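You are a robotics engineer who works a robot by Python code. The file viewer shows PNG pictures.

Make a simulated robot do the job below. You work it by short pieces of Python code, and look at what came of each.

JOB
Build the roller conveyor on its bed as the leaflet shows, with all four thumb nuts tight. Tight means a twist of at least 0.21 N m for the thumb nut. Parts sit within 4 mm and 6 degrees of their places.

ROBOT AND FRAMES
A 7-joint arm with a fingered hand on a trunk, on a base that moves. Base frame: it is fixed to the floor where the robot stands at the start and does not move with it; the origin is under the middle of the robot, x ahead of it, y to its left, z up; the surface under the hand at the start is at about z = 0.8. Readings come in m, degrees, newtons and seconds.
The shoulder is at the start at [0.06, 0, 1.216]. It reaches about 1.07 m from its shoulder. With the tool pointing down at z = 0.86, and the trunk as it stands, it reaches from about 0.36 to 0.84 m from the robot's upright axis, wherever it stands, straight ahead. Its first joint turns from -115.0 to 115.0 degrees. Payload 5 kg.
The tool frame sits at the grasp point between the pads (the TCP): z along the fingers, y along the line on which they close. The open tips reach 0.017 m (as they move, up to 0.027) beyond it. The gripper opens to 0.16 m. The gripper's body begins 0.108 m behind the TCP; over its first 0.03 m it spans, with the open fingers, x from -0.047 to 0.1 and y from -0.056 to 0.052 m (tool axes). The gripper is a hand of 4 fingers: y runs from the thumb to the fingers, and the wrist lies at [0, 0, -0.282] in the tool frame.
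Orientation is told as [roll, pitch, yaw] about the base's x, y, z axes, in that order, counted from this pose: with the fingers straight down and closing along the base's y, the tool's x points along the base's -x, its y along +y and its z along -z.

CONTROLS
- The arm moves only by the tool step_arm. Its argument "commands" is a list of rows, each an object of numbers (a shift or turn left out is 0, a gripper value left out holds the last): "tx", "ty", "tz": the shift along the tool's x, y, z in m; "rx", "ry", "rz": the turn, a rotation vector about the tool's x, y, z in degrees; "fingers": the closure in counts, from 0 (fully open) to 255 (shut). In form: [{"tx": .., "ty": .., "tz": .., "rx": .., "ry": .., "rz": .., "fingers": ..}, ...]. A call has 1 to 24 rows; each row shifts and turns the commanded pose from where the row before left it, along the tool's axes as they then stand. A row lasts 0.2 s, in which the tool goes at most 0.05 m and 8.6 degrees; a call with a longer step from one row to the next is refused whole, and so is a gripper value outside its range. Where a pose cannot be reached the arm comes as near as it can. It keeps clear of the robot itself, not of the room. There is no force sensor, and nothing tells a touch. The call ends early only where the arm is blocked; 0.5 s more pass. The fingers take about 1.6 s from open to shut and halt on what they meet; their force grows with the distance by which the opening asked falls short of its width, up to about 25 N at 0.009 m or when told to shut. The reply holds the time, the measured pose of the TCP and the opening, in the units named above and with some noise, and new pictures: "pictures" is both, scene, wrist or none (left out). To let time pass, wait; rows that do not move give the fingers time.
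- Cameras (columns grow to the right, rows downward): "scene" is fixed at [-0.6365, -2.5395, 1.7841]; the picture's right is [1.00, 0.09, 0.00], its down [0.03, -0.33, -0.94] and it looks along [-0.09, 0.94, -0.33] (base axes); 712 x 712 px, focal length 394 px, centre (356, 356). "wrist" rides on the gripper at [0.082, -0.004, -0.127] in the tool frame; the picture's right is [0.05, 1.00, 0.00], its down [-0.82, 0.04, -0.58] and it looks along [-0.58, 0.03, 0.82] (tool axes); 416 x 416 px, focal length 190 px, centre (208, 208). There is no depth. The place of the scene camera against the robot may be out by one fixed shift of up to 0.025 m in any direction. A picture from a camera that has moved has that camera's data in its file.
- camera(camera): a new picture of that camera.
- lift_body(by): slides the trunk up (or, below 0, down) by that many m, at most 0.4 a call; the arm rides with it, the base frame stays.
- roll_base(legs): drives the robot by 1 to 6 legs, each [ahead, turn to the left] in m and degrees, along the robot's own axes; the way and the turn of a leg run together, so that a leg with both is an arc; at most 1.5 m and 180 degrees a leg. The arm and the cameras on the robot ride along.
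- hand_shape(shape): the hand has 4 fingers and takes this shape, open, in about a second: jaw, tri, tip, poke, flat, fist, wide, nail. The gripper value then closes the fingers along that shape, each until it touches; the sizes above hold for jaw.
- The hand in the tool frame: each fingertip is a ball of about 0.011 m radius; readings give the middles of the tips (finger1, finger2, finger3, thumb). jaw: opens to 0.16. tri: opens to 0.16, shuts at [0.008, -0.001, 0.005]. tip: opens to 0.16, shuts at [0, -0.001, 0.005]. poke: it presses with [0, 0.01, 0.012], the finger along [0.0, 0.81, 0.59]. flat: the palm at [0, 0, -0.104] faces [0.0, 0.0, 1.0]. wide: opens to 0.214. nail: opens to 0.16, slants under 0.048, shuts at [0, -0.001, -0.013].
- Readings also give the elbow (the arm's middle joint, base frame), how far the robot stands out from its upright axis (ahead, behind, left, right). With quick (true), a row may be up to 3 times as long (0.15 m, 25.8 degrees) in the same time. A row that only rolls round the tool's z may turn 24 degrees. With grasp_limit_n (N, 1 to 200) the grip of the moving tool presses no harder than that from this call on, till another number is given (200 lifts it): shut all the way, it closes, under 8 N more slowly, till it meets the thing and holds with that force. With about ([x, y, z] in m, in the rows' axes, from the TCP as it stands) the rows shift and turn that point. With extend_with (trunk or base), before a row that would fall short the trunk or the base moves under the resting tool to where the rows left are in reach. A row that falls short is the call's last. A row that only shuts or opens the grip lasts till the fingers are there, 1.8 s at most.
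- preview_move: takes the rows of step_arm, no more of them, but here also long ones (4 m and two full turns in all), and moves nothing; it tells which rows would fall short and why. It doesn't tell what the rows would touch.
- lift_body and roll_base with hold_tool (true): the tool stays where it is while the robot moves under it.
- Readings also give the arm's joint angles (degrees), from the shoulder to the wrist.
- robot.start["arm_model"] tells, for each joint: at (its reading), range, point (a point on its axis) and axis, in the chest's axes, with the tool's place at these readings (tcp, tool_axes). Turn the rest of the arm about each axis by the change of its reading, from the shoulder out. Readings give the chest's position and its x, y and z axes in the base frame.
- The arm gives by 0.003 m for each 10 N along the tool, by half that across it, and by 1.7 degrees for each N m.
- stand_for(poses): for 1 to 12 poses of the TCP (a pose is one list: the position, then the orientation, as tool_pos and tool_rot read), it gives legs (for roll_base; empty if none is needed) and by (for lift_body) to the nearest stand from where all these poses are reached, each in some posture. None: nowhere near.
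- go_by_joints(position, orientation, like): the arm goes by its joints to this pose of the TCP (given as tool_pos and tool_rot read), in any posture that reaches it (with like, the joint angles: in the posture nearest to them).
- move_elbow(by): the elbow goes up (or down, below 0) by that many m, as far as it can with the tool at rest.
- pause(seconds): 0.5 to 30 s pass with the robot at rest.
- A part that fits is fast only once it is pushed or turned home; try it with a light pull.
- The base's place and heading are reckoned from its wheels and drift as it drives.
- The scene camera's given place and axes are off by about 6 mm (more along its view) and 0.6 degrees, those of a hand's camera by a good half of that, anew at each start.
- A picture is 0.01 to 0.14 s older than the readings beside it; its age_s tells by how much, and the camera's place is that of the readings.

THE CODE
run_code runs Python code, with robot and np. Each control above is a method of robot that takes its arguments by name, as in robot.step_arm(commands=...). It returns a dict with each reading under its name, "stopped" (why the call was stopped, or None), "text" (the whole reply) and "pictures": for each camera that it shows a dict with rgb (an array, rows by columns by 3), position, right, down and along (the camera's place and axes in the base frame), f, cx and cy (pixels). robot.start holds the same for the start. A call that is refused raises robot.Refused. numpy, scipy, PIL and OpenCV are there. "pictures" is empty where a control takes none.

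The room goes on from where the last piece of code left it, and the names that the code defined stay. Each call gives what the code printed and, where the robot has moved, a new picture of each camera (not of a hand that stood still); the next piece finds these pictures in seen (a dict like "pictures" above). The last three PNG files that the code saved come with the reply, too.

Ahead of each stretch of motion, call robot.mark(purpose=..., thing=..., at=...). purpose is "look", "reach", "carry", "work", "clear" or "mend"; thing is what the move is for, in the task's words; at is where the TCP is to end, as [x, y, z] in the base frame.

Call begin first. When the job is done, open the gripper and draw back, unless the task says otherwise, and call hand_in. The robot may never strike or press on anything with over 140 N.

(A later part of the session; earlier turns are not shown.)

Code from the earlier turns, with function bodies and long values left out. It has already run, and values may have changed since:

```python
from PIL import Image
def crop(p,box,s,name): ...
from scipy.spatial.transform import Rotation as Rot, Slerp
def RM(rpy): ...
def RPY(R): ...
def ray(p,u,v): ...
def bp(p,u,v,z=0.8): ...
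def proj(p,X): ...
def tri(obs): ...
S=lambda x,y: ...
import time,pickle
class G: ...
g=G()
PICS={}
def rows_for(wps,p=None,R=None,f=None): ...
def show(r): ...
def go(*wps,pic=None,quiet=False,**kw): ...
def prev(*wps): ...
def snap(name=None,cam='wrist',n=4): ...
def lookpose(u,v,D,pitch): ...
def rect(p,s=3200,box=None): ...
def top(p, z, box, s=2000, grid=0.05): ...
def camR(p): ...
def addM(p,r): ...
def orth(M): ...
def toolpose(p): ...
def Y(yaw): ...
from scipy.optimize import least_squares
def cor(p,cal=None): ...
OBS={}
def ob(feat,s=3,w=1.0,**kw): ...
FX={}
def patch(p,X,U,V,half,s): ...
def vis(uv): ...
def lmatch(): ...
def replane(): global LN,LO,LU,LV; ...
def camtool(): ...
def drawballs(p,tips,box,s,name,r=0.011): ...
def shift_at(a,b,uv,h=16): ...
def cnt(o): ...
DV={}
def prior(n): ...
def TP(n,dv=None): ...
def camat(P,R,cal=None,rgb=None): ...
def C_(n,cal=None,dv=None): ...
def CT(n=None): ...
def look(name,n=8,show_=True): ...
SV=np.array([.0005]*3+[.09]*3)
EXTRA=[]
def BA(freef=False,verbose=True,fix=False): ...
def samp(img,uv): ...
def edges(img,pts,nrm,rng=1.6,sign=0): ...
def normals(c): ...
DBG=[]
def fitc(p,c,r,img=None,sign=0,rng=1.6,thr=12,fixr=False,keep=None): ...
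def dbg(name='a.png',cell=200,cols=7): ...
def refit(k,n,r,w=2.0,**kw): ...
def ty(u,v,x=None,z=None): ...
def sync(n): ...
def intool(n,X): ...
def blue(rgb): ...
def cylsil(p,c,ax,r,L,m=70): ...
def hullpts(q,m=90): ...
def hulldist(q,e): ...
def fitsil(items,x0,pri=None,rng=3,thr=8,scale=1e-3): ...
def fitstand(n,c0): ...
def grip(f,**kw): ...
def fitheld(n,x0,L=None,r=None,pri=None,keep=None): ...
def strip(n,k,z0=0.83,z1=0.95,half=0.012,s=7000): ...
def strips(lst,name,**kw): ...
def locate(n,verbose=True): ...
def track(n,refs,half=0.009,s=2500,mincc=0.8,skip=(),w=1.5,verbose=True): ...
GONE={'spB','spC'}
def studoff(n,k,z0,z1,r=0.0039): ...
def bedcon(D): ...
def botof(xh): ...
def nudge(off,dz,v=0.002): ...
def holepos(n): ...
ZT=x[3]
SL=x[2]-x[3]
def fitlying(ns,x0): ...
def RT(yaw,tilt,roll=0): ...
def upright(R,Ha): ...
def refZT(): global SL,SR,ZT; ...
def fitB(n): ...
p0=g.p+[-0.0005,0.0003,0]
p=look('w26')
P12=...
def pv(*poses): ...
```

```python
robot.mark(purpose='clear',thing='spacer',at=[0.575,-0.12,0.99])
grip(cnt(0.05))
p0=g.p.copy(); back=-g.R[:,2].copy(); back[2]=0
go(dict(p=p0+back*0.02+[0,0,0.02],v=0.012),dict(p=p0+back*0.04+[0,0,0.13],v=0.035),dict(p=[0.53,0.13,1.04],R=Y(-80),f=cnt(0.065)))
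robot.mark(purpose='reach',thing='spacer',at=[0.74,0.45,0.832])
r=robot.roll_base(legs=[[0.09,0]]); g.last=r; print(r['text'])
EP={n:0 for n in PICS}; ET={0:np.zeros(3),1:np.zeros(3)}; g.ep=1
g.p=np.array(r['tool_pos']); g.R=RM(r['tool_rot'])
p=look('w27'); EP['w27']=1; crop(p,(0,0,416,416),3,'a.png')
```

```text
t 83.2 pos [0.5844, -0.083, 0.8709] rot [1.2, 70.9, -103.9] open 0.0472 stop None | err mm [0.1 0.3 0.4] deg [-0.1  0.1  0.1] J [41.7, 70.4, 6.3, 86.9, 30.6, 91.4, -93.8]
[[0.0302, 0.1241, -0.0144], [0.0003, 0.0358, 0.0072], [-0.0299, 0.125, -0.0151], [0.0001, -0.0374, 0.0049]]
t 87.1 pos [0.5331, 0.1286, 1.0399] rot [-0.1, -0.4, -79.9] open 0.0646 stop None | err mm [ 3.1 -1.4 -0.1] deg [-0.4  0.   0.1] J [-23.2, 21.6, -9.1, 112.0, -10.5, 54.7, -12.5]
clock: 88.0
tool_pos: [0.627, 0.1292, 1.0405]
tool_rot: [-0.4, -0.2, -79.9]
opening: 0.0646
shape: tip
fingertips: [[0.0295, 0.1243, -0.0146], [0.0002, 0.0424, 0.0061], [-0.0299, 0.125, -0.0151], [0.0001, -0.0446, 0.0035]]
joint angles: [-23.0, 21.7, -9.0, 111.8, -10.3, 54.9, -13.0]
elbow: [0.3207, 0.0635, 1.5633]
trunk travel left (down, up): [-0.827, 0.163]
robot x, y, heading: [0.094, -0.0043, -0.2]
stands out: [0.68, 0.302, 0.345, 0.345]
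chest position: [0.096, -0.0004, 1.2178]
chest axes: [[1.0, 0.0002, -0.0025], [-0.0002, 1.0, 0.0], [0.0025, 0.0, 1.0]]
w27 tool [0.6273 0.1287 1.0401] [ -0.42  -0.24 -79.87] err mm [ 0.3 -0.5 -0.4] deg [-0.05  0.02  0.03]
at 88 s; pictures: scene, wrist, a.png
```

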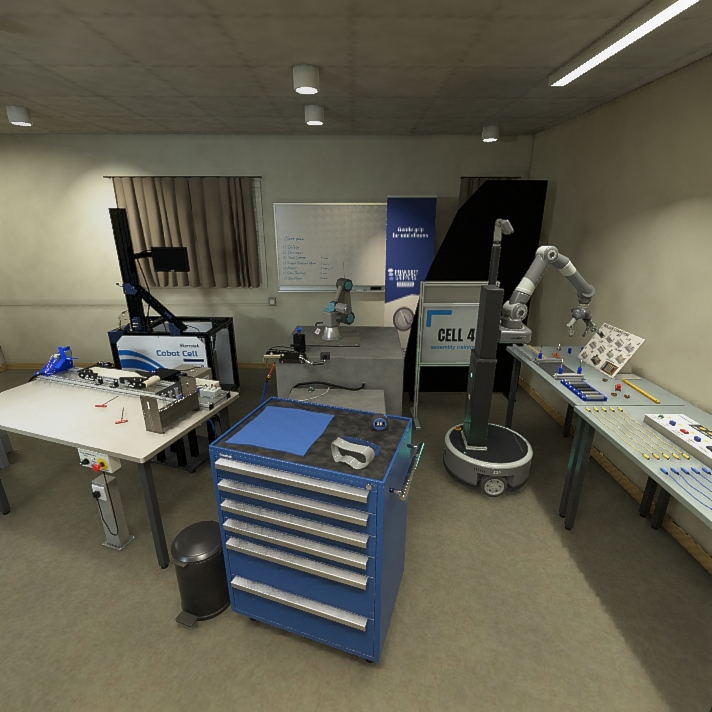

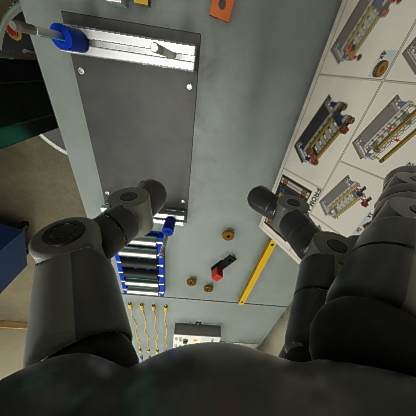

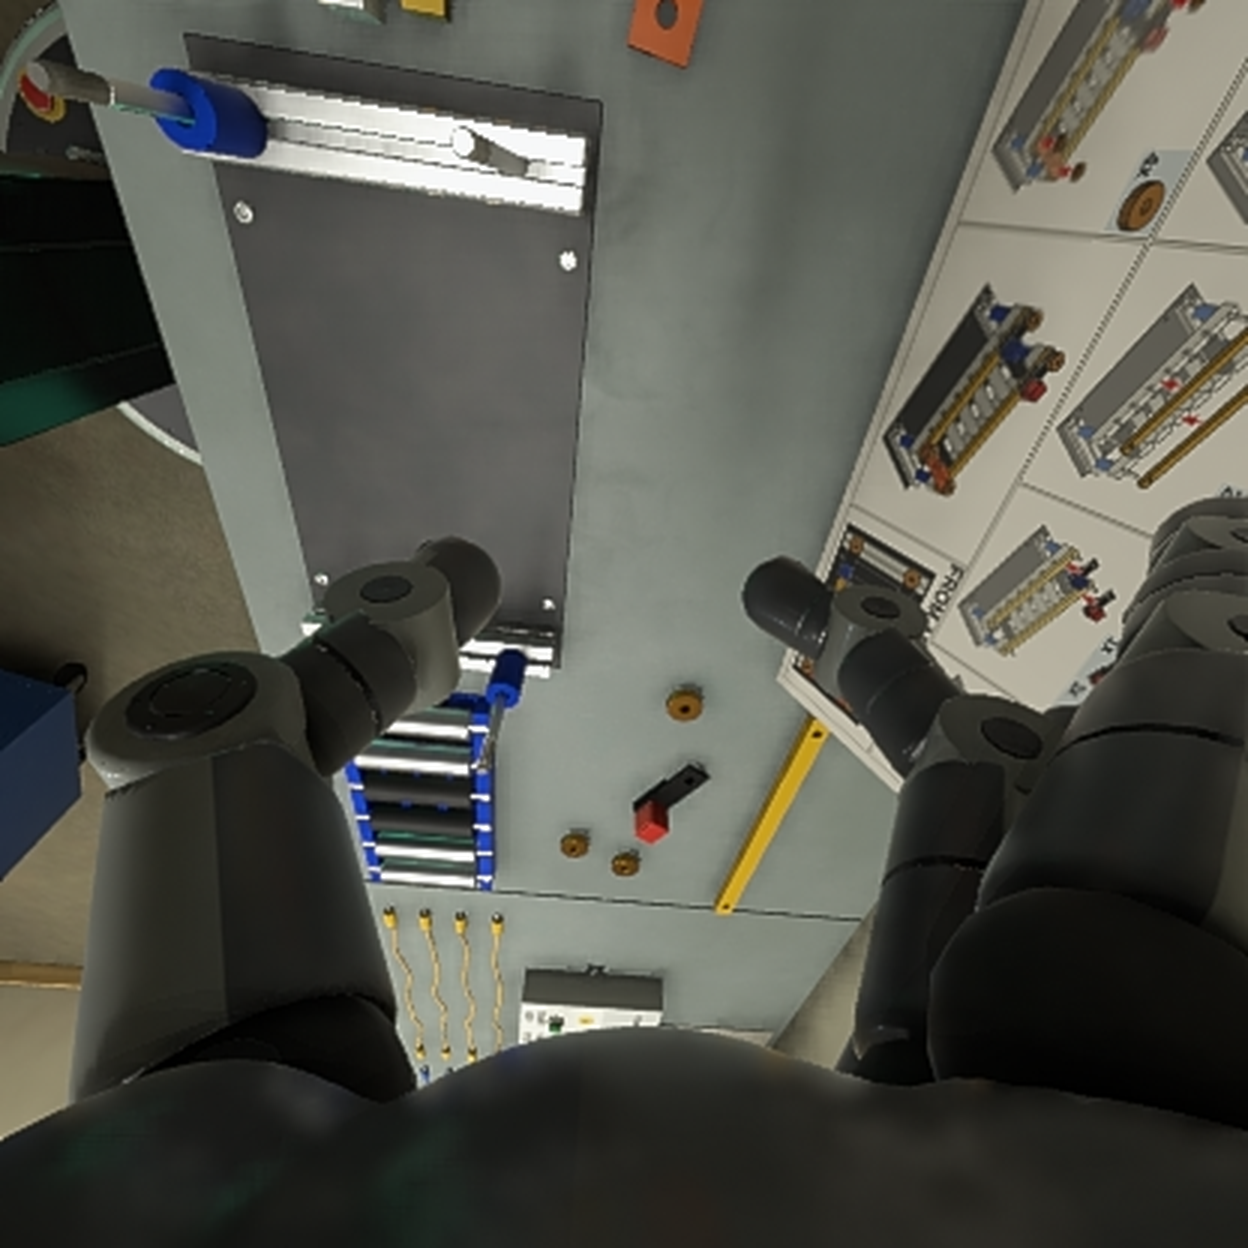

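```python
def TP(n,dv=None,et=None):
    P,R=prior(n); d=DV.get(n,np.zeros(6)) if dv is None else dv
    e=ET[EP.get(n,g.ep)] if et is None else et; Rz=Rot.from_euler('z',e[2],degrees=True).as_matrix(); c=np.array([0.5,0.05,0])
    return Rz@(P-c)+c+np.r_[e[:2],0]+d[:3],Rot.from_rotvec(d[3:],degrees=True).as_matrix()@Rz@R
def C_(n,cal=None,dv=None,et=None): return camat(*TP(n,dv,et),cal,PICS[n]['rgb'])
_look=look
def look(name,n=8):
    EP[name]=g.ep; return _look(name,n)
def BA(verbose=True,fix=False,only=None):
    names=[k for k in OBS if len(OBS[k])>=2]; views=sorted({n for k in names for n in OBS[k]}); ne=g.ep
    X0=[FX[k] if k in FX else tri([(C_(n),u,v) for n,(u,v,w) in OBS[k].items()])[0] for k in names]
    o0=8+3*ne; o=o0+6*len(views); byv={n:[(i,*OBS[k][n]) for i,k in enumerate(names) if n in OBS[k]] for n in views}
    byv={n:(np.array([a[0] for a in b]),np.array([a[1:3] for a in b]),np.array([a[3] for a in b])) for n,b in byv.items()}
    c0=g.cal.copy(); memo={}
    def res(x):
        X=x[o:].reshape(-1,3); out=[]; et=np.vstack([np.zeros(3),x[8:o0].reshape(-1,3)])
        for j,n in enumerate(views):
            idx,uv,w=byv[n]; dv=x[o0+6*j:o0+6+6*j]; key=x[:8].tobytes()+dv.tobytes()+et[EP[n]].tobytes()
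            c=memo.get((n,key))
            if c is None: c=memo[(n,key)]=C_(n,x[:8],dv,et[EP[n]])
            out.append(((proj(c,X[idx])-uv)*w[:,None]/0.3).ravel())
        out.append((x[o0:o].reshape(-1,6)/SV).ravel()); out.append((et[1:]/[0.03,0.03,3]).ravel())
        D=dict(zip(names,X))
        for e in EXTRA: out.append(np.array(e(D)))
        if fix: out.append((x[:8]-c0)/np.r_[[1e-6]*3,[1e-4]*5])
        else: out.append(np.r_[x[:3]/0.003,x[3:6]/0.4,x[6]/0.02,x[7]])
        return np.concatenate(out)
    x0=np.r_[g.cal,np.ravel([ET[e+1] for e in range(ne)]),np.ravel([DV.get(n,np.zeros(6)) for n in views]),np.ravel(X0)]
    s=least_squares(res,x0,loss='soft_l1',f_scale=1.5,x_scale=np.r_[[.001]*3,[.1]*3,1,1,[.001,.001,.1]*ne,np.tile(SV,len(views)),[.001]*(3*len(names))],max_nfev=25)
    g.cal=s.x[:8]
    for e in range(ne): ET[e+1]=s.x[8+3*e:11+3*e]
    for j,n in enumerate(views): DV[n]=s.x[o0+6*j:o0+6+6*j]
    sd=np.sqrt(np.diag(np.linalg.inv(s.jac.T@s.jac))); m=2*sum(len(b[0]) for b in byv.values())
    print('cal',(g.cal[:3]*1000).round(2),g.cal[3:6].round(2),'rms',np.sqrt(np.mean(s.fun[:m]**2)).round(2),'cam',CT()['position'],'ET',{e:(ET[e]*[1000,1000,1]).round(2).tolist() for e in ET if e})
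    for i,k in enumerate(names):
        FX[k]=s.x[o+3*i:o+3+3*i]
        if isinstance(verbose,list) and any(k.startswith(v) for v in verbose): print(k,FX[k],(sd[o+3*i:o+3+3*i]*1000).round(1))
        for n,(u,v,w) in OBS[k].items():
            e=proj(C_(n),FX[k])-[u,v]
            if np.abs(e).max()*w>1.3: print('   outlier',k,n,e.round(1))
for k,uv in dict(scNL=(243,213),scFL=(568,260),scNR=(322,580),scFR=(548,604),stFL=(463,142),stNL=(36,72),oh=(666,12),nutA=(684,708),nutB=(574,848),nutC=(625,866),y2a=(817,735),y2b=(726,907),bedNL=(184,33)).items(): ob(k,w27=uv)
ob('bedFL',w27=(602,102),w2=(709,167))
t=time.time(); BA(verbose=['st','y2','bed']); print(time.time()-t,DV['w27'])
sync('w27'); print(g.p,RPY(g.R))
R=Y(-35); tgt=np.array([0.739,0.449,0.8325])
go(dict(p=[0.66,0.36,1.0],R=Y(-50)),dict(p=tgt+[-0.005,0,0.09],R=R,v=0.035),dict(n=1))
p=look('w28'); crop(p,(0,0,416,416),3,'a.png')
```

```text
cal [ 1.52 -0.87  2.97] [-0.2  -0.43 -0.1 ] rms 0.74 cam [ 0.0806 -0.0028 -0.1243] ET {1: [-0.15, -0.79, -0.01]}
y2a [ 0.8512 -0.1135  0.8144] [1.2 1.  1.4]
y2b [ 0.8669 -0.4044  0.8146] [1.3 1.5 1.4]
stNR [ 0.4636 -0.0872  0.9381] [0.3 0.3 0.4]
stFR [ 0.5851 -0.075   0.9378] [0.3 0.3 0.4]
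stNL [0.4346 0.2011 0.9383] [0.3 0.3 0.5]
stFL [0.5561 0.2133 0.938 ] [0.3 0.3 0.5]
bedNR [ 0.434  -0.1202  0.8044] [0.3 0.3 0.6]
bedFR [ 0.6207 -0.1013  0.8027] [0.3 0.3 0.6]
bedNL [0.3988 0.2266 0.8043] [0.5 0.4 1.3]
bedFL [0.5863 0.2453 0.8044] [0.4 0.5 3.9]
2.368191957473755 [-0.     -0.     -0.0007 -0.028  -0.0269  0.    ]
[0.6272 0.1279 1.0394] [ -0.4032  -0.2742 -79.8768]
t 91.2 pos [0.7302, 0.4496, 0.9267] rot [0.3, 0.0, -35.3] open 0.0647 stop None | err mm [-3.8  0.6  4.2] deg [ 0.2 -0.2 -0.3] J [-36.0, 63.5, 3.8, 54.2, -24.1, 73.1, -35.6]
w28 tool [0.7297 0.4479 0.9266] [  0.3   -0.03 -35.27] err mm [-4.3 -1.1  4.1] deg [ 0.23 -0.2  -0.27]
at 91 s; pictures: scene, wrist, a.png
```

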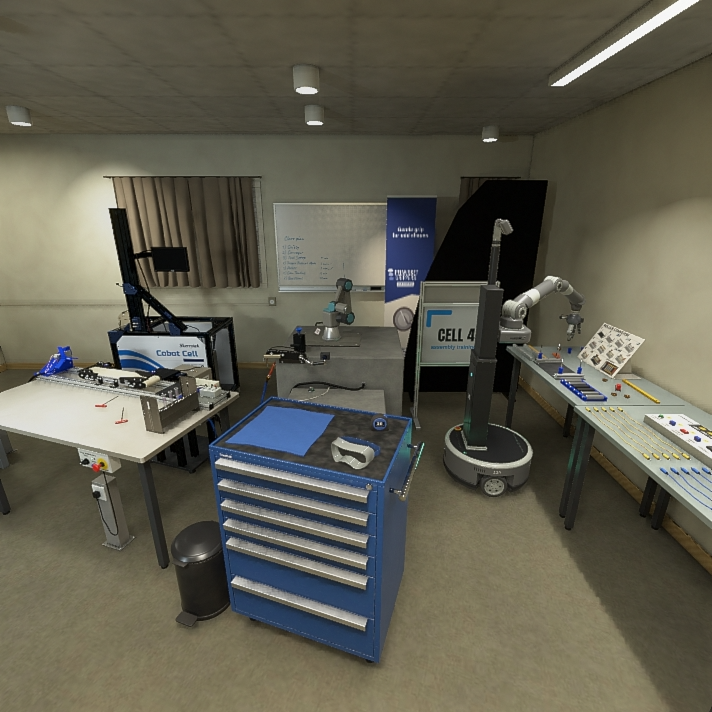

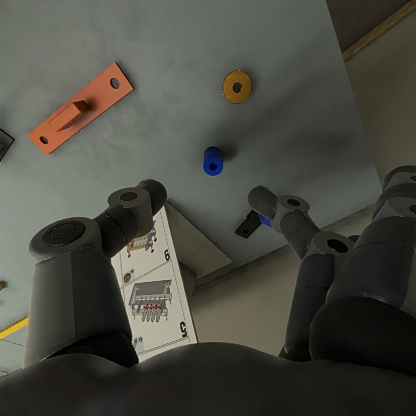

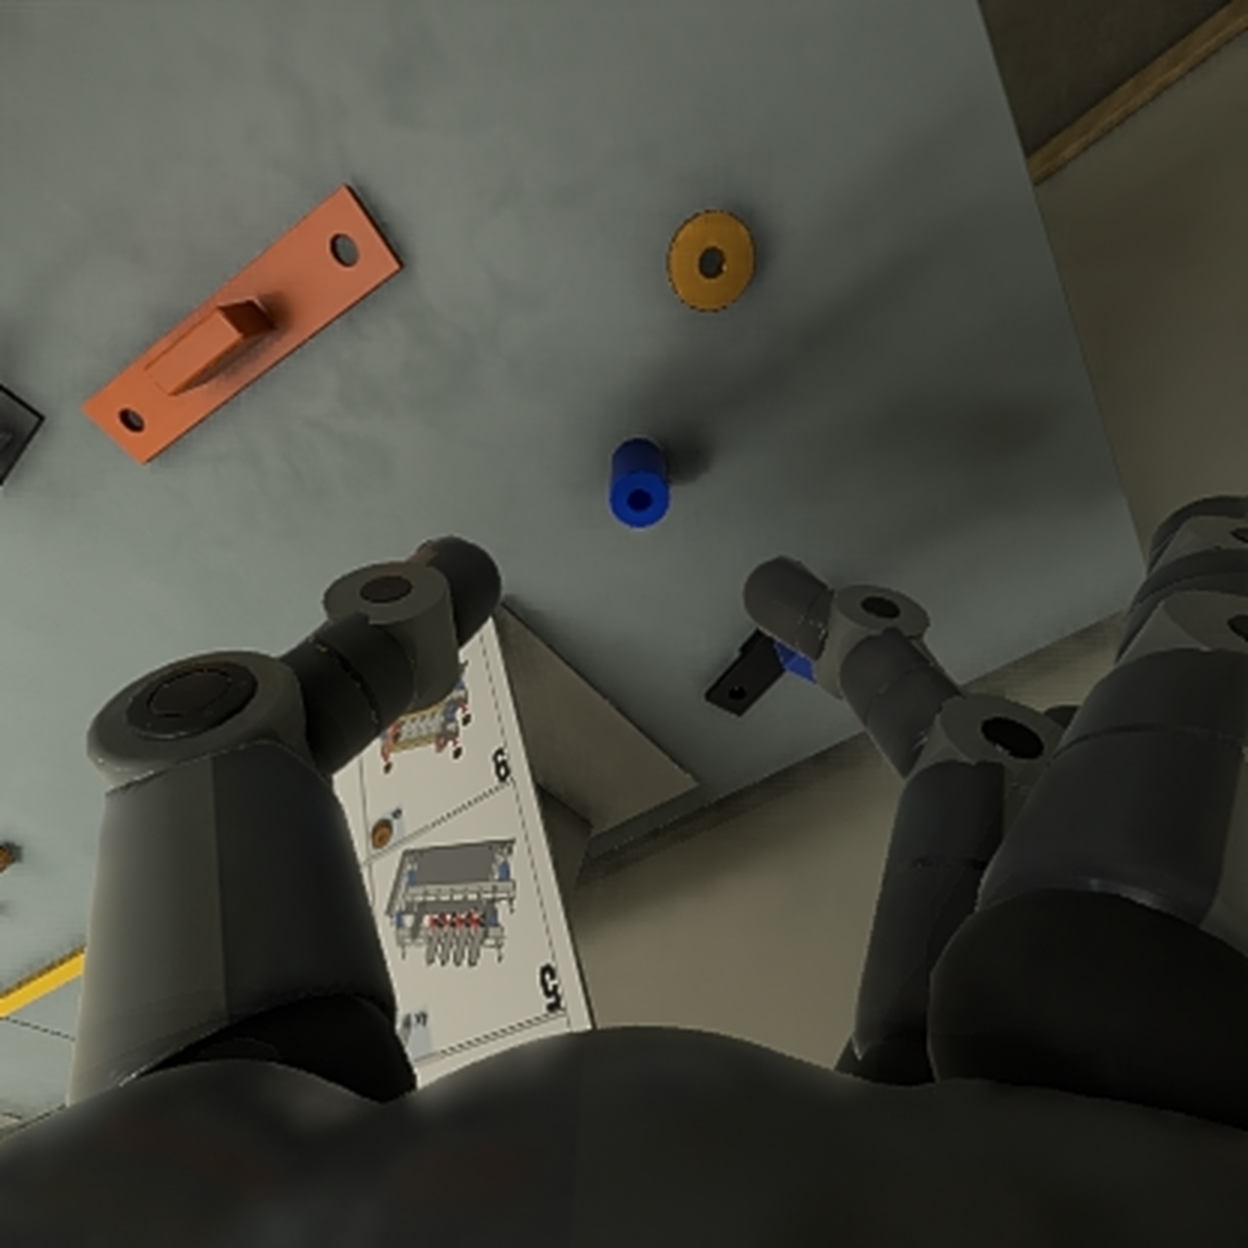

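```python
ob('oh',w28=(132,420)); ob('bedFL',w28=(45,417)); ob('oh2',w28=(343,250),w1=(946,446)); ob('nutD',w28=(712,262),w23=(578,292)); ob('spD',w28=(640,499),w23=(637,289)); ob('sh',w28=(737,694),w1=(872,672))
BA(verbose=['oh','nutD','spD','sh'])
FX['nutD']=bp(C_('w28'),712/3,262/3,FX['nutA'][2]); print(refit('nutD','w28',0.0146,w=3),refit('oh','w28',0.005),refit('oh2','w28',0.005))
X,e=fitstand('w28',bp(C_('w28'),640/3,499/3,0.84)); print(X,e); XD=X; DBG.clear()
sync('w28'); R=Y(-35); tgt=np.r_[X[:2],0.8312]+R[:,1]*0.0016
go(dict(p=tgt+[0,0,0.035],R=R,v=0.02),dict(p=tgt,v=0.009),dict(n=1))
p=look('w29'); X,e=fitstand('w29',XD); print(X,e,intool('w29',X)); crop(p,(108,108,308,308),5,'a.png'); DBG.clear()
```

```text
cal [ 1.56 -0.91  2.94] [-0.21 -0.44 -0.09] rms 0.73 cam [ 0.0806 -0.0028 -0.1243] ET {1: [-0.62, -1.17, 0.02]}
oh [0.6079 0.2796 0.8076] [0.3 0.3 0.6]
oh2 [0.6144 0.4008 0.8076] [0.5 0.6 1.1]
nutD [0.6878 0.5099 0.8138] [0.7 0.8 1.4]
spD [0.7394 0.4478 0.8411] [0.7 0.7 1.1]
sh [0.8809 0.4263 0.8099] [1.5 0.8 1.6]
('nutD', 'w28', np.float64(14.79), 0.35, 58) ('oh', 'w28', np.float64(4.69), 0.05, 60) ('oh2', 'w28', np.float64(4.97), 0.07, 60)
[0.7402 0.4473 0.8399] 0.12102758190171414
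t 93.3 pos [0.7448, 0.4512, 0.828] rot [0.0, 0.1, -34.8] open 0.0647 stop None | err mm [ 3.6  2.6 -3.2] deg [0.1 0.1 0.2] J [-35.7, 76.0, 4.0, 44.2, -23.8, 70.4, -35.8]
w29 tool [0.7441 0.4499 0.8282] [ -0.01   0.02 -34.77] err mm [ 2.9  1.3 -3. ] deg [-0.    0.02  0.23]
[0.7409 0.4478 0.8399] 0.1295822990394413 [ 0.0014 -0.0035 -0.0117]
at 93 s; pictures: scene, wrist, a.png
```

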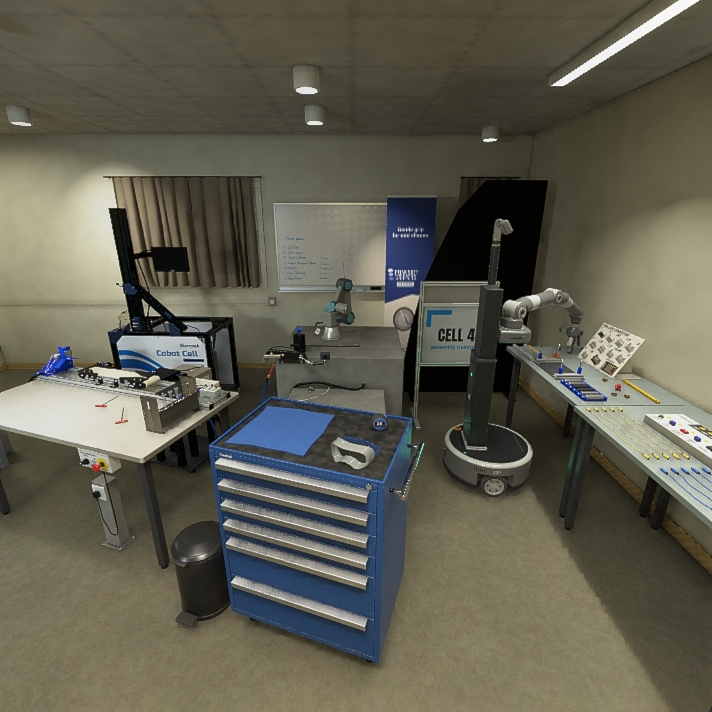

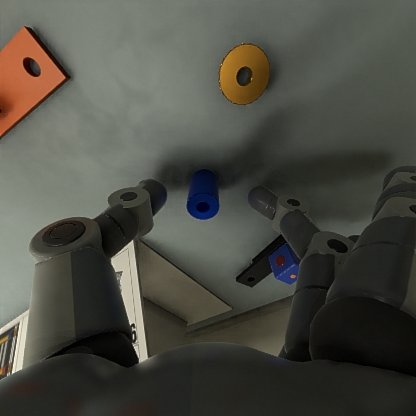

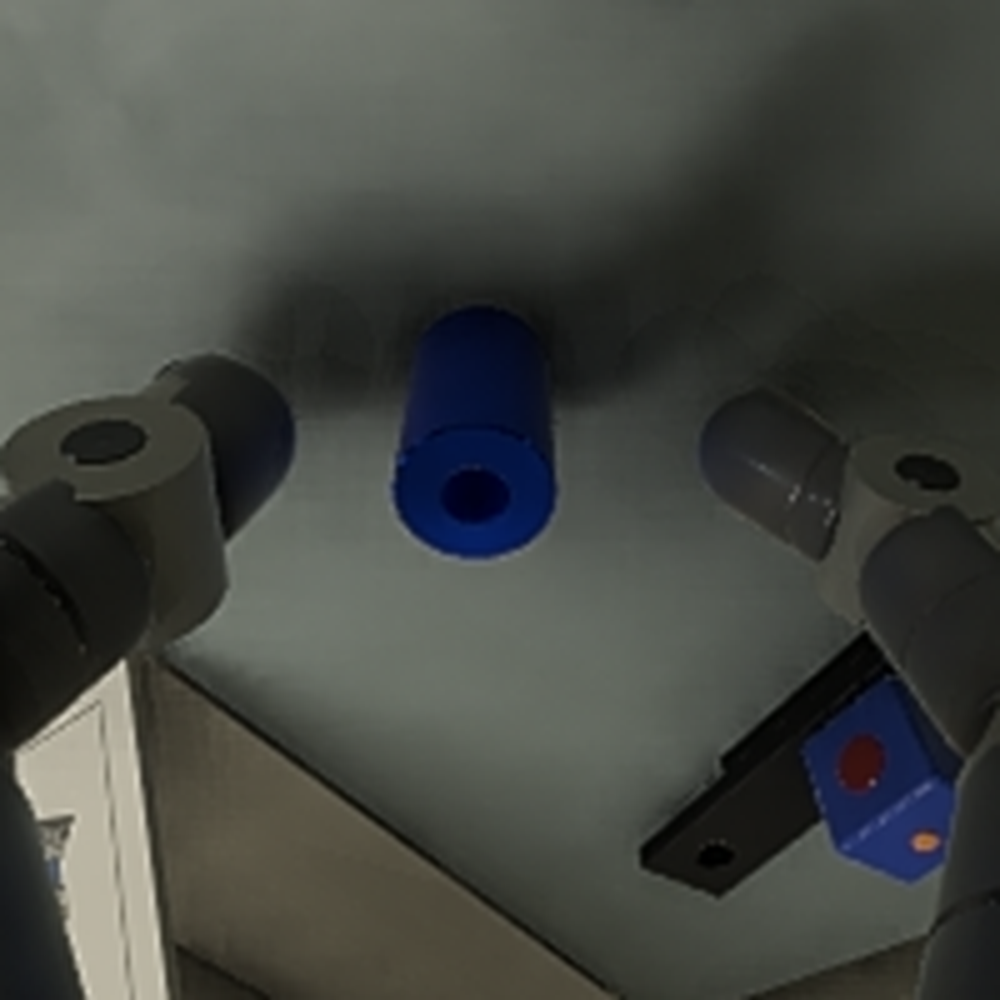

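```python
ob('nutD',s=1,w29=proj(C_('w29'),FX['nutD'])); print(refit('nutD','w29',0.0146,w=3,rng=2.5)); ob('oh2',s=1,w29=(32,67)); print(refit('oh2','w29',0.005,rng=2.5)); ob('sh',s=1,w29=(108+714/5,108+855/5)); ob('spD',s=1,w29=(108+476/5,108+496/5))
BA(verbose=['spD','sh','nutD']); X,e=fitstand('w29',XD); d=intool('w29',X); print(d); DBG.clear()
sync('w29')
go(dict(p=g.p+g.R@np.array([d[0],d[1]+0.0016,-0.002]),f=cnt(0.04),n=4),dict(n=1),quiet=True)
grip(255,grasp_limit_n=6); GONE.add('spD')
p=look('w30'); track('w30','w29'); P,R=TP('w30'); hz=P[2]-(ZT+SL/2); xh,e=fitheld('w30',[0,-0.0015,hz,0,0]); print(xh,e); H=xh[:3]
assert abs(xh[4])<0.04 and abs(xh[3])<0.05 and e<0.3
sync('w30'); R=Y(-84); tgt=np.r_[FX['stFL'][:2],0]-R@np.r_[H[:2],0]
robot.mark(purpose='carry',thing='spacer',at=[tgt[0],tgt[1],0.868])
go(dict(p=g.p+[0,0,0.03],v=0.01),dict(p=[0.70,0.43,0.96],R=Y(-45),v=0.04),dict(p=tgt+[0.012,0.02,1.015],R=R,v=0.04),dict(p=tgt+[0,0,1.005],v=0.007),dict(n=1),grasp_limit_n=10)
p=look('w31'); crop(p,(0,0,416,416),3,'a.png'); crop(p,(168,138,248,238),10,'b.png'); print(fitheld('w31',[*H,0,0]),proj(C_('w31'),FX['stFL'])); DBG.clear()
```

```text
('nutD', 'w29', np.float64(14.7), 0.18, 60)
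('oh2', 'w29', np.float64(4.88), 0.05, 60)
cal [ 1.54 -0.94  2.93] [-0.21 -0.43 -0.09] rms 0.73 cam [ 0.0807 -0.0028 -0.1243] ET {1: [-0.88, -1.29, 0.05]}
nutD [0.6879 0.5096 0.8139] [0.6 0.7 1.3]
spD [0.7395 0.448  0.841 ] [0.7 0.6 0.9]
sh [0.8813 0.4264 0.8095] [1.4 0.7 1.2]
[ 0.0015 -0.0035 -0.0117]
t 97.4 pos [0.7421, 0.4494, 0.8299] rot [0.1, 0.1, -34.8] open 0.0211 stop None | err mm [ 1.5  0.6 -0.3] deg [ 0.2  0.  -0.1] J [-35.6, 75.3, 4.0, 45.4, -23.6, 69.8, -35.6]
[[0.0304, 0.1136, -0.0063], [0.0002, 0.0204, 0.0059], [-0.0298, 0.1146, -0.0059], [0.0001, -0.0206, 0.004]]
w30 tool [0.7417 0.4488 0.8303] [  0.12   0.03 -34.7 ] err mm [ 1.1 -0.   0.2] deg [ 0.12 -0.06 -0.  ]
locate w30 dv [-0.08 -0.75  0.33 -0.01  0.02  0.02] {'oh2': [-0.0, -0.0], 'nutD': [-0.0, 0.1], 'sh': [0.1, -0.0]}
[ 0.0009  0.0009  0.0104  0.013  -0.0386] 0.13312628200865
t 101.4 pos [0.5565, 0.2136, 1.0077] rot [0.1, -0.2, -84.1] open 0.0198 stop None | err mm [1.1 1.2 2.7] deg [-0.2 -0.1 -0.1] J [-33.8, 21.0, -6.5, 119.2, -8.8, 46.5, 7.1]
w31 tool [0.5558 0.2126 1.0077] [  0.03  -0.31 -83.93] err mm [0.5 0.3 2.7] deg [-0.31 -0.06  0.07]
(array([ 0.0008,  0.0006,  0.0104,  0.0001, -0.0189]), 0.10394622276442078) [208.6964 163.687 ]
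at 101 s; pictures: scene, wrist, a.png, b.png
```

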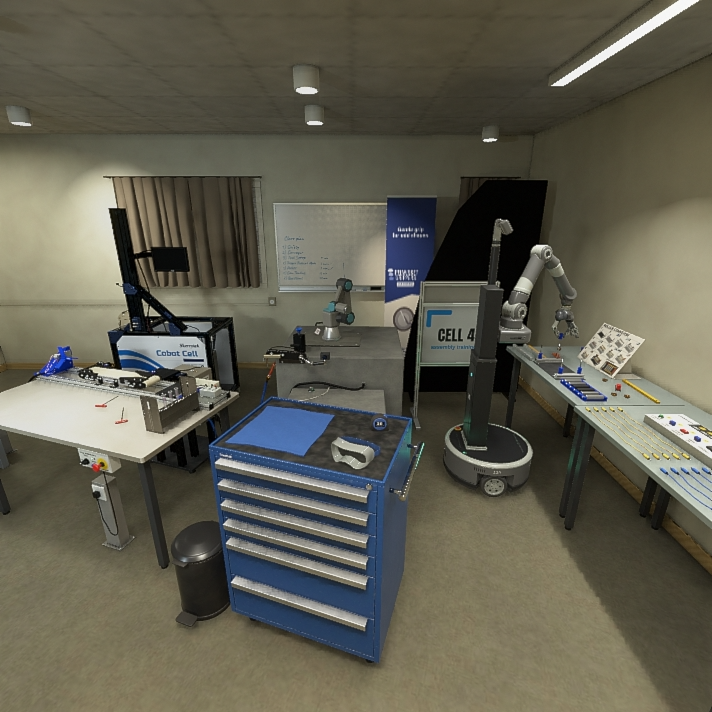

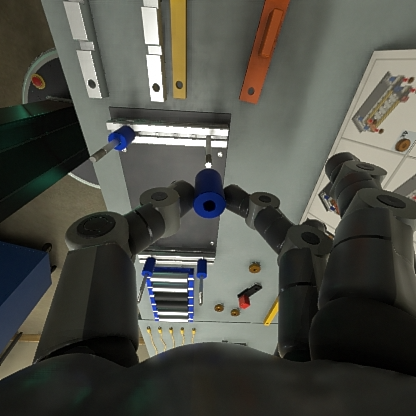

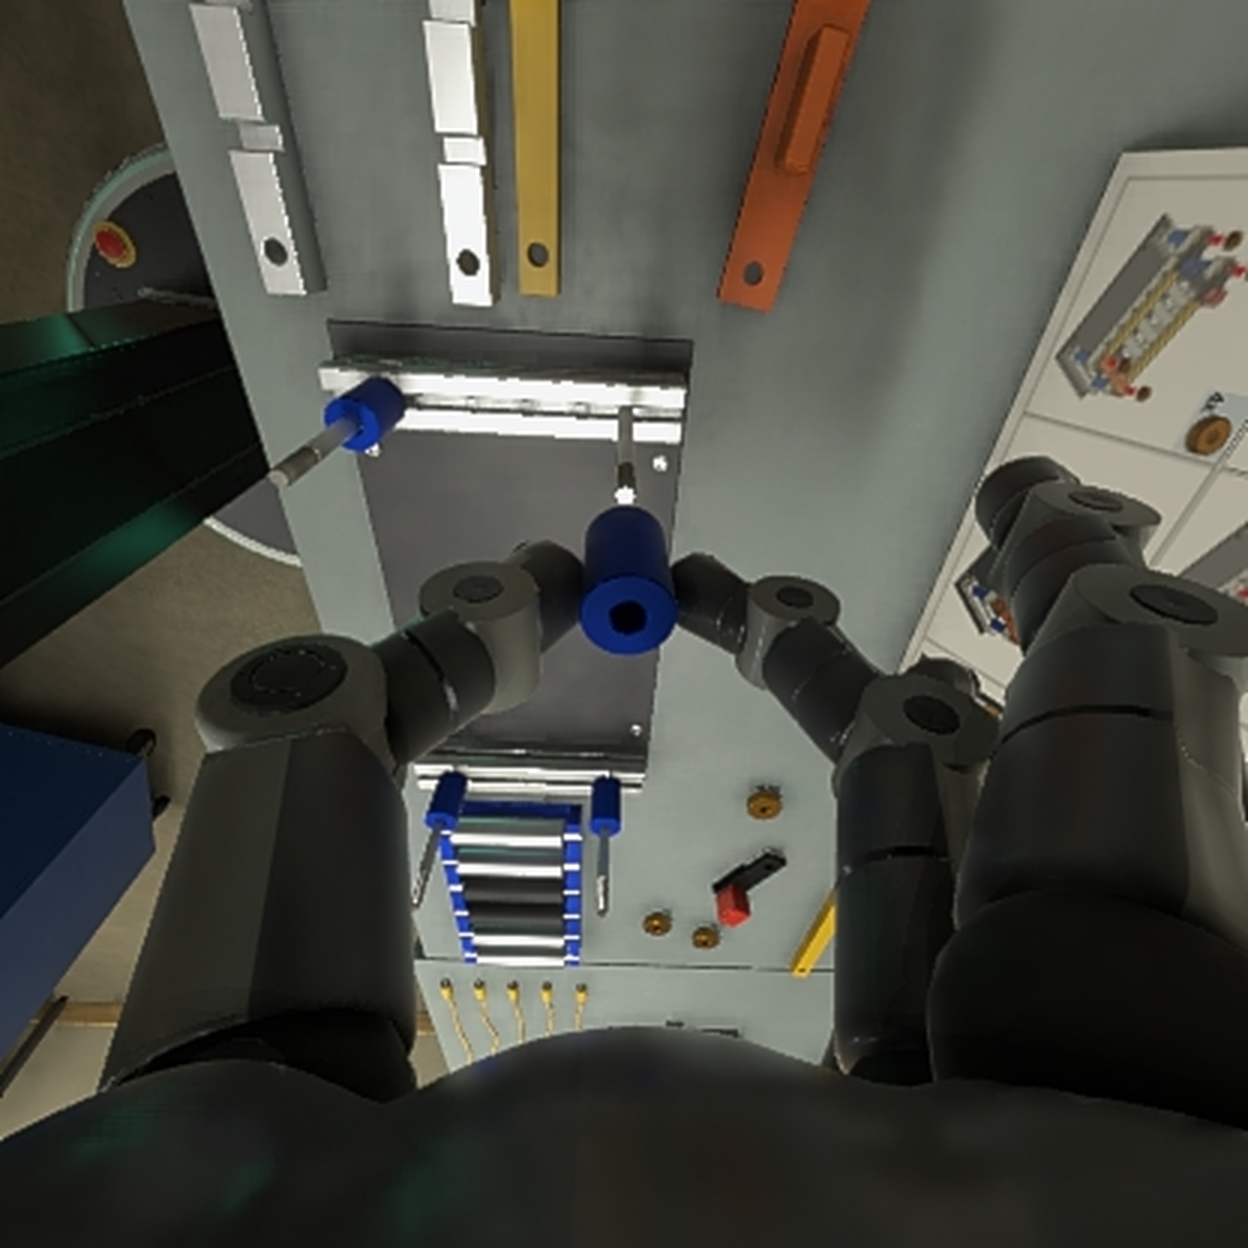

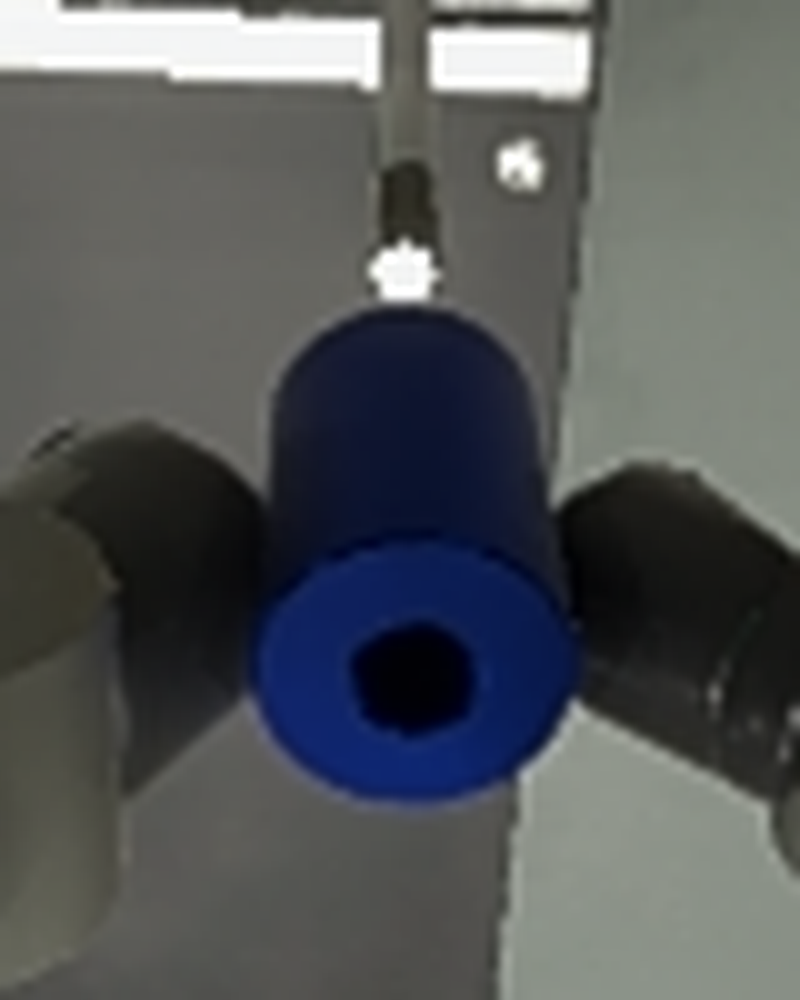

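```python
for k,uv in dict(scFL=(660,463),scFR=(636,731),stFL=(625,496),stNL=(277,480),oh=(753,272),y1h=(538,254),r2h=(468,261),r1h=(276,251),nutA=(764,807),nutB=(656,926),nutC=(705,940),bedNL=(328,321),bedFL=(692,341),y2b=(803,968)).items(): ob(k,w31=uv)
for k in['oh','y1h','r2h','r1h']: print(refit(k,'w31',0.005))
BA(verbose=['st','r','y1']); DBG.clear()
xh,e=fitheld('w31',[*H,0,0]); bot=botof(xh); P,R=TP('w31'); print(xh,(FX['stFL']-(P+R@bot))*1000,studoff('w31','stFL',0.86,0.90),P-g.p)
def half_sync(n,k=0.6):
    P,R=TP(n); g.p=g.p+k*(P-g.p)
half_sync('w31'); tgt=FX['stFL']+[0,0,0.004]-g.R@bot
go(dict(p=tgt,v=0.007),dict(n=1))
p=look('w32'); track('w32','w31'); P,R=TP('w32'); xh,e=fitheld('w32',[*H,0,0]); bot=botof(xh); off=FX['stFL']-(P+R@bot)
print(xh,'stud - bottom',off*1000,studoff('w32','stFL',0.86,0.90)); crop(p,(168,138,248,238),8,'b.png'); DBG.clear()
```

```text
('oh', 'w31', np.float64(4.86), 0.07, 60)
('y1h', 'w31', np.float64(4.93), 0.07, 60)
('r2h', 'w31', np.float64(4.96), 0.12, 60)
('r1h', 'w31', np.float64(5.01), 0.1, 60)
cal [ 1.54 -1.05  2.92] [-0.23 -0.43 -0.1 ] rms 0.75 cam [ 0.0808 -0.0028 -0.1242] ET {1: [-0.93, -0.76, 0.01]}
r1h [0.3904 0.256  0.8275] [0.3 0.3 0.5]
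r2h [0.4758 0.265  0.8274] [0.3 0.3 0.5]
y1h [0.5052 0.2723 0.8152] [0.2 0.3 0.6]
stNR [ 0.4636 -0.0872  0.9381] [0.3 0.3 0.4]
stFR [ 0.5852 -0.075   0.9378] [0.3 0.3 0.4]
stNL [0.4346 0.2011 0.9385] [0.3 0.3 0.5]
stFL [0.5561 0.2132 0.9382] [0.3 0.3 0.5]
[ 0.0009  0.0007  0.0104 -0.0005 -0.019 ] [ -0.0294  -1.4438 -39.1903] (np.float64(0.00027145188215633737), np.float64(0.006825283631740057), array([-0.9901, -0.1406,  0.    ])) [0.0006 0.0016 0.0024]
t 102.8 pos [0.5569, 0.2139, 0.9722] rot [0.0, -0.2, -84.1] open 0.0198 stop None | err mm [ 1.   1.5 -0. ] deg [-0.2 -0.  -0.1] J [-34.8, 25.0, -7.8, 120.0, -5.4, 41.1, 6.9]
w32 tool [0.5552 0.2126 0.9722] [  0.03  -0.23 -83.98] err mm [-0.7  0.3 -0. ] deg [-0.23 -0.06  0.02]
locate w32 dv [-0.22 -0.08  0.57 -0.03  0.02  0.01] {'scFR': [0.0, -0.7], 'scFL': [-0.1, -0.0], 'r1h': [-0.0, 0.0], 'r2h': [-0.0, 0.0], 'y1h': [0.1, 0.1], 'oh': [-0.1, 0.0], 'nutA': [0.2, 0.4], 'bedNL': [-0.2, -0.1], 'bedFL': [0.3, 0.1]}
[ 0.0009  0.0007  0.0104  0.0025 -0.021 ] stud - bottom [ 0.9546 -0.1561 -4.5656] (np.float64(0.0004241162861718245), np.float64(0.0068893152020939015), array([-0.988 , -0.1546,  0.    ]))
at 103 s; pictures: scene, wrist, b.png
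```

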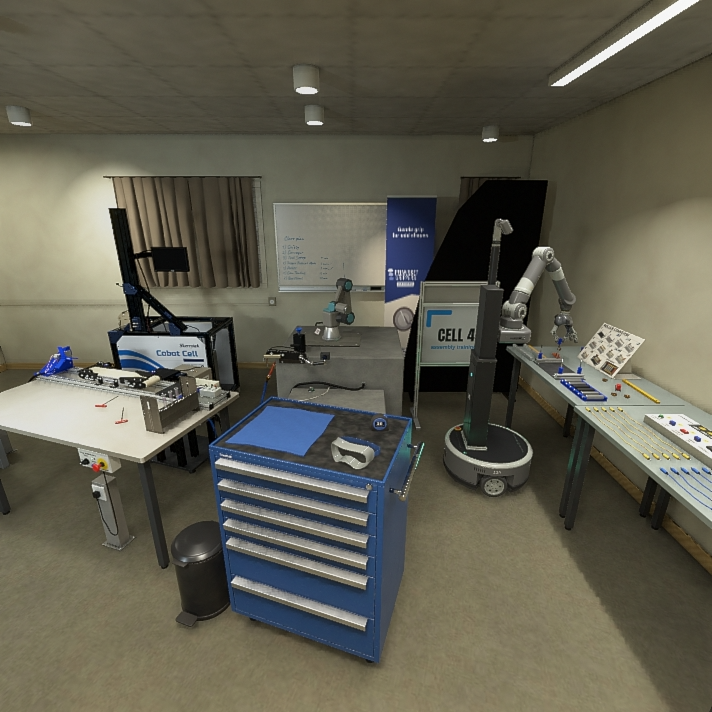

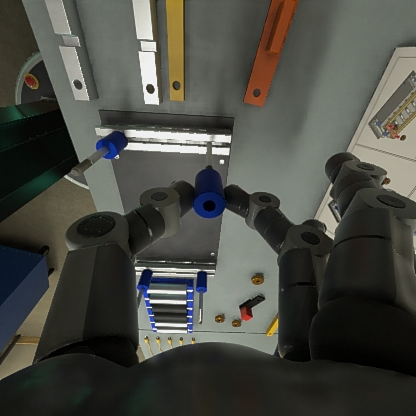

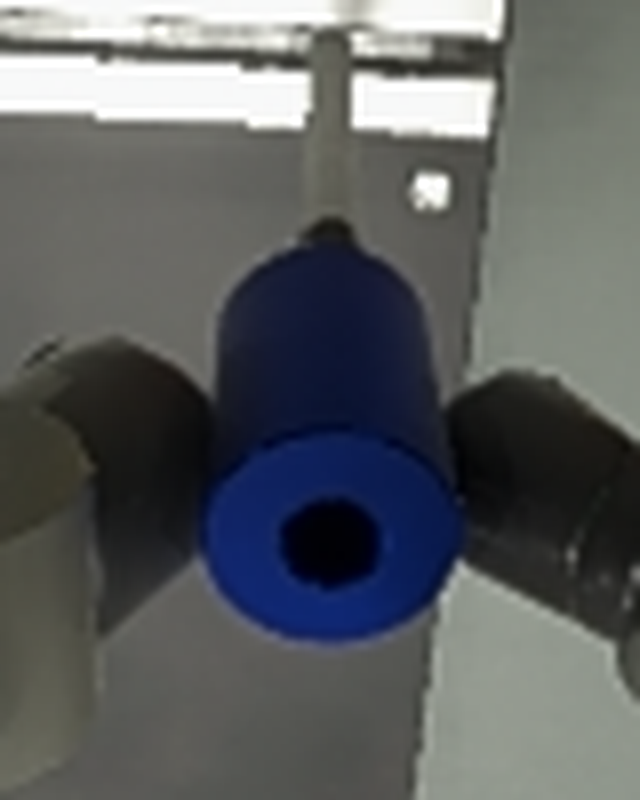

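```python
def holepos(n,uv=(208.5,205)):
    c=CT(n); X,r,e,m=fitc(c,ty(*uv,z=H[2]-SL/2),0.0047,thr=4,rng=2.5); DBG.clear(); return X
nudge([0.0005,-0.0002],-0.011)
p=look('w33'); d=holepos('w33')-holepos('w32'); print(d*1000,TP('w33')[0]-TP('w32')[0])
assert np.abs(d).max()<0.0009 and TP('w33')[0][2]-g.p[2]<0.0018
go(dict(p=g.p+[0,0,-0.016],v=0.004),dict(p=np.r_[g.p[:2],0.879],v=0.011),dict(p=np.r_[g.p[:2],0.868],v=0.004),dict(n=1))
p=look('w34'); crop(p,(0,0,416,416),3,'a.png')
```

```text
t 104.9 pos [0.5574, 0.2121, 0.9622] rot [0.0, -0.2, -84.1] open 0.0198 stop None | err mm [ 1.  -0.1  1. ] deg [-0.2 -0.  -0.1] J [-34.4, 26.4, -7.5, 120.0, -4.6, 39.4, 7.0]
w33 tool [0.5561 0.2121 0.9613] [ -0.02  -0.23 -84.03] err mm [-0.3 -0.   0. ] deg [-0.23 -0.01 -0.03]
[ 0.1051 -0.0106  0.    ] [ 0.0011 -0.0004 -0.0115]
t 108.0 pos [0.5568, 0.2124, 0.8688] rot [0.1, -0.2, -84.1] open 0.0197 stop None | err mm [0.4 0.2 0.8] deg [-0.2 -0.1 -0.1] J [-32.2, 38.2, -5.0, 119.2, 0.7, 26.5, 8.8]
w34 tool [0.5564 0.2117 0.8685] [  0.11  -0.28 -84.04] err mm [-0.1 -0.4  0.5] deg [-0.26 -0.14 -0.04]
at 108 s; pictures: scene, wrist, a.png
```

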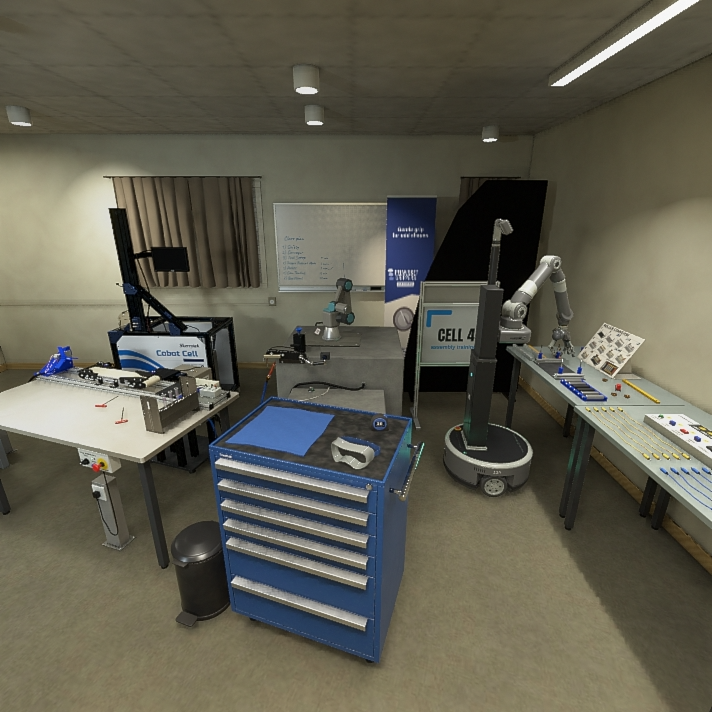

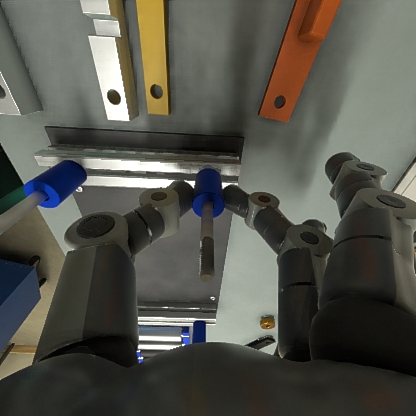

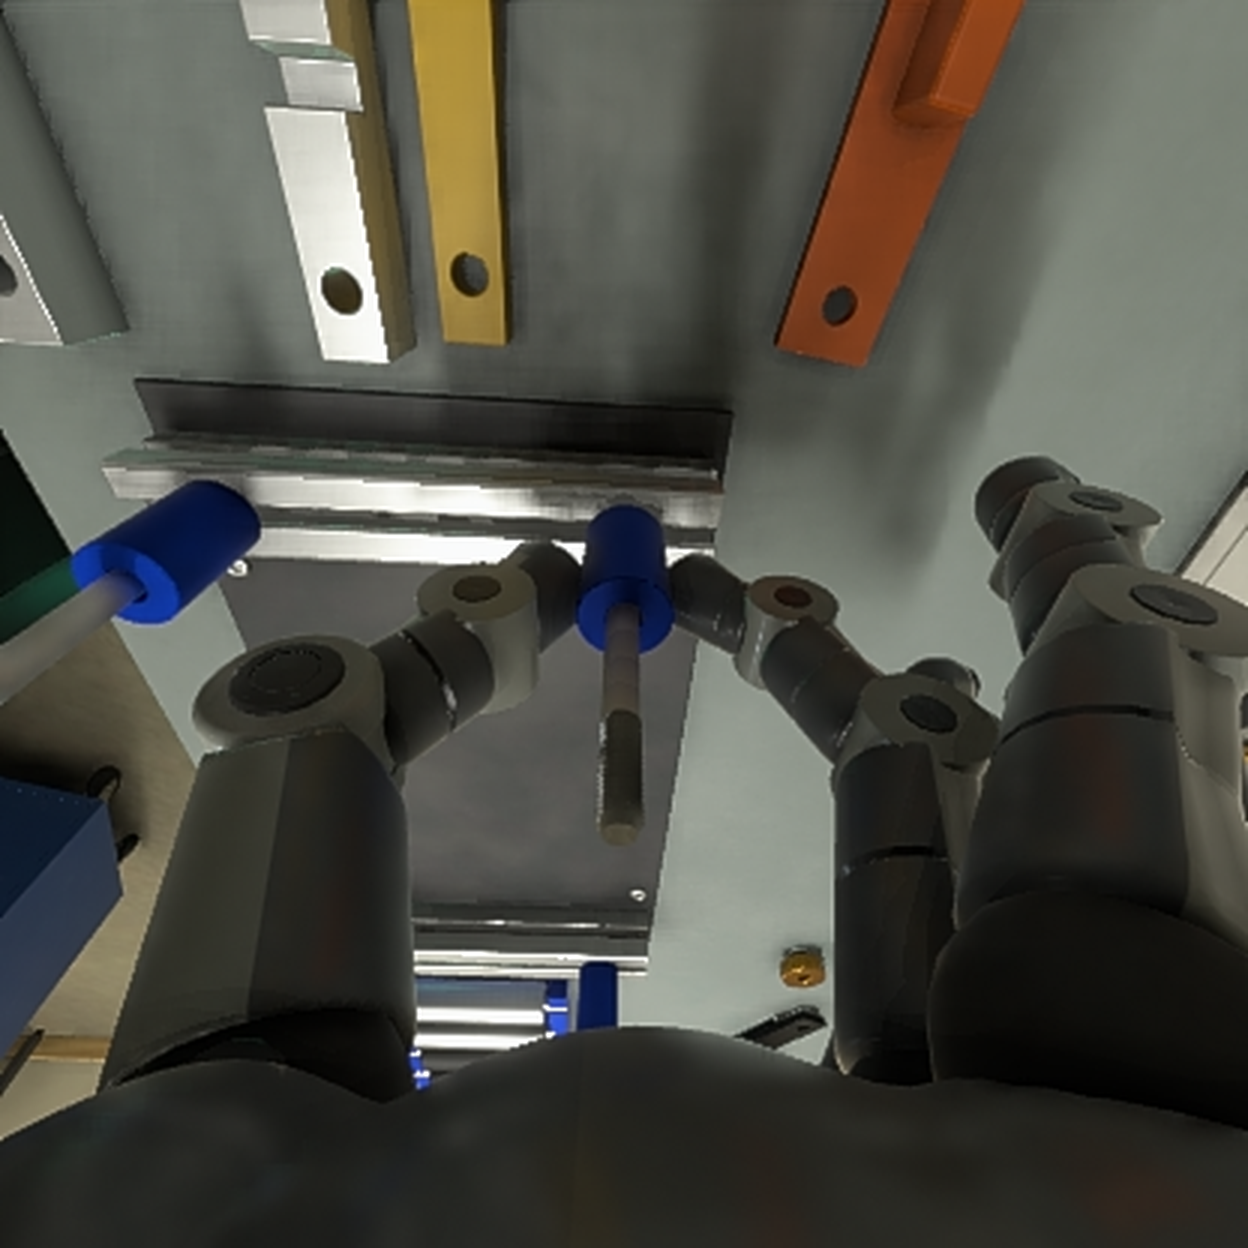

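```python
for k,uv in dict(scFR=(638,895),stFL=(620,833),oh=(839,305),y1h=(469,274),r2h=(342,290),nutA=(802,974),bedNL=(135,379),bedFL=(733,412)).items(): ob(k,w34=uv)
for k in['oh','y1h','r2h']: print(refit(k,'w34',0.005))
BA(verbose=['st','r','y1','oh']); DBG.clear()
Image.fromarray(top(C_('w16'),FX['r1h'][2],(0.34,0.54,0.22,0.60),4000,0.02)).save('a.png')
Image.fromarray(top(C_('w31'),FX['r1h'][2],(0.34,0.54,0.22,0.42),5000,0.02)).save('b.png')
Image.fromarray(top(C_('w34'),FX['r1h'][2],(0.45,0.53,0.24,0.34),10000,0.01)).save('c.png')
```

```text
('oh', 'w34', np.float64(4.87), 0.11, 60)
('y1h', 'w34', np.float64(5.06), 0.06, 60)
('r2h', 'w34', np.float64(5.1), 0.08, 60)
cal [ 1.54 -1.11  2.92] [-0.25 -0.42 -0.11] rms 0.76 cam [ 0.0808 -0.0028 -0.1242] ET {1: [-0.98, -0.81, 0.03]}
r1h [0.3903 0.256  0.8272] [0.3 0.3 0.5]
r2h [0.4758 0.265  0.8271] [0.2 0.3 0.5]
y1h [0.5052 0.2723 0.815 ] [0.2 0.3 0.5]
oh [0.6079 0.2799 0.8069] [0.3 0.3 0.5]
stNR [ 0.4637 -0.0873  0.9381] [0.3 0.3 0.4]
stFR [ 0.5851 -0.0751  0.9379] [0.3 0.3 0.4]
stNL [0.4346 0.2011 0.9386] [0.3 0.3 0.5]
stFL [0.5561 0.2132 0.9385] [0.2 0.3 0.4]
oh2 [0.6146 0.4017 0.8063] [0.4 0.5 0.8]
at 108 s; pictures: a.png, b.png, c.png
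```

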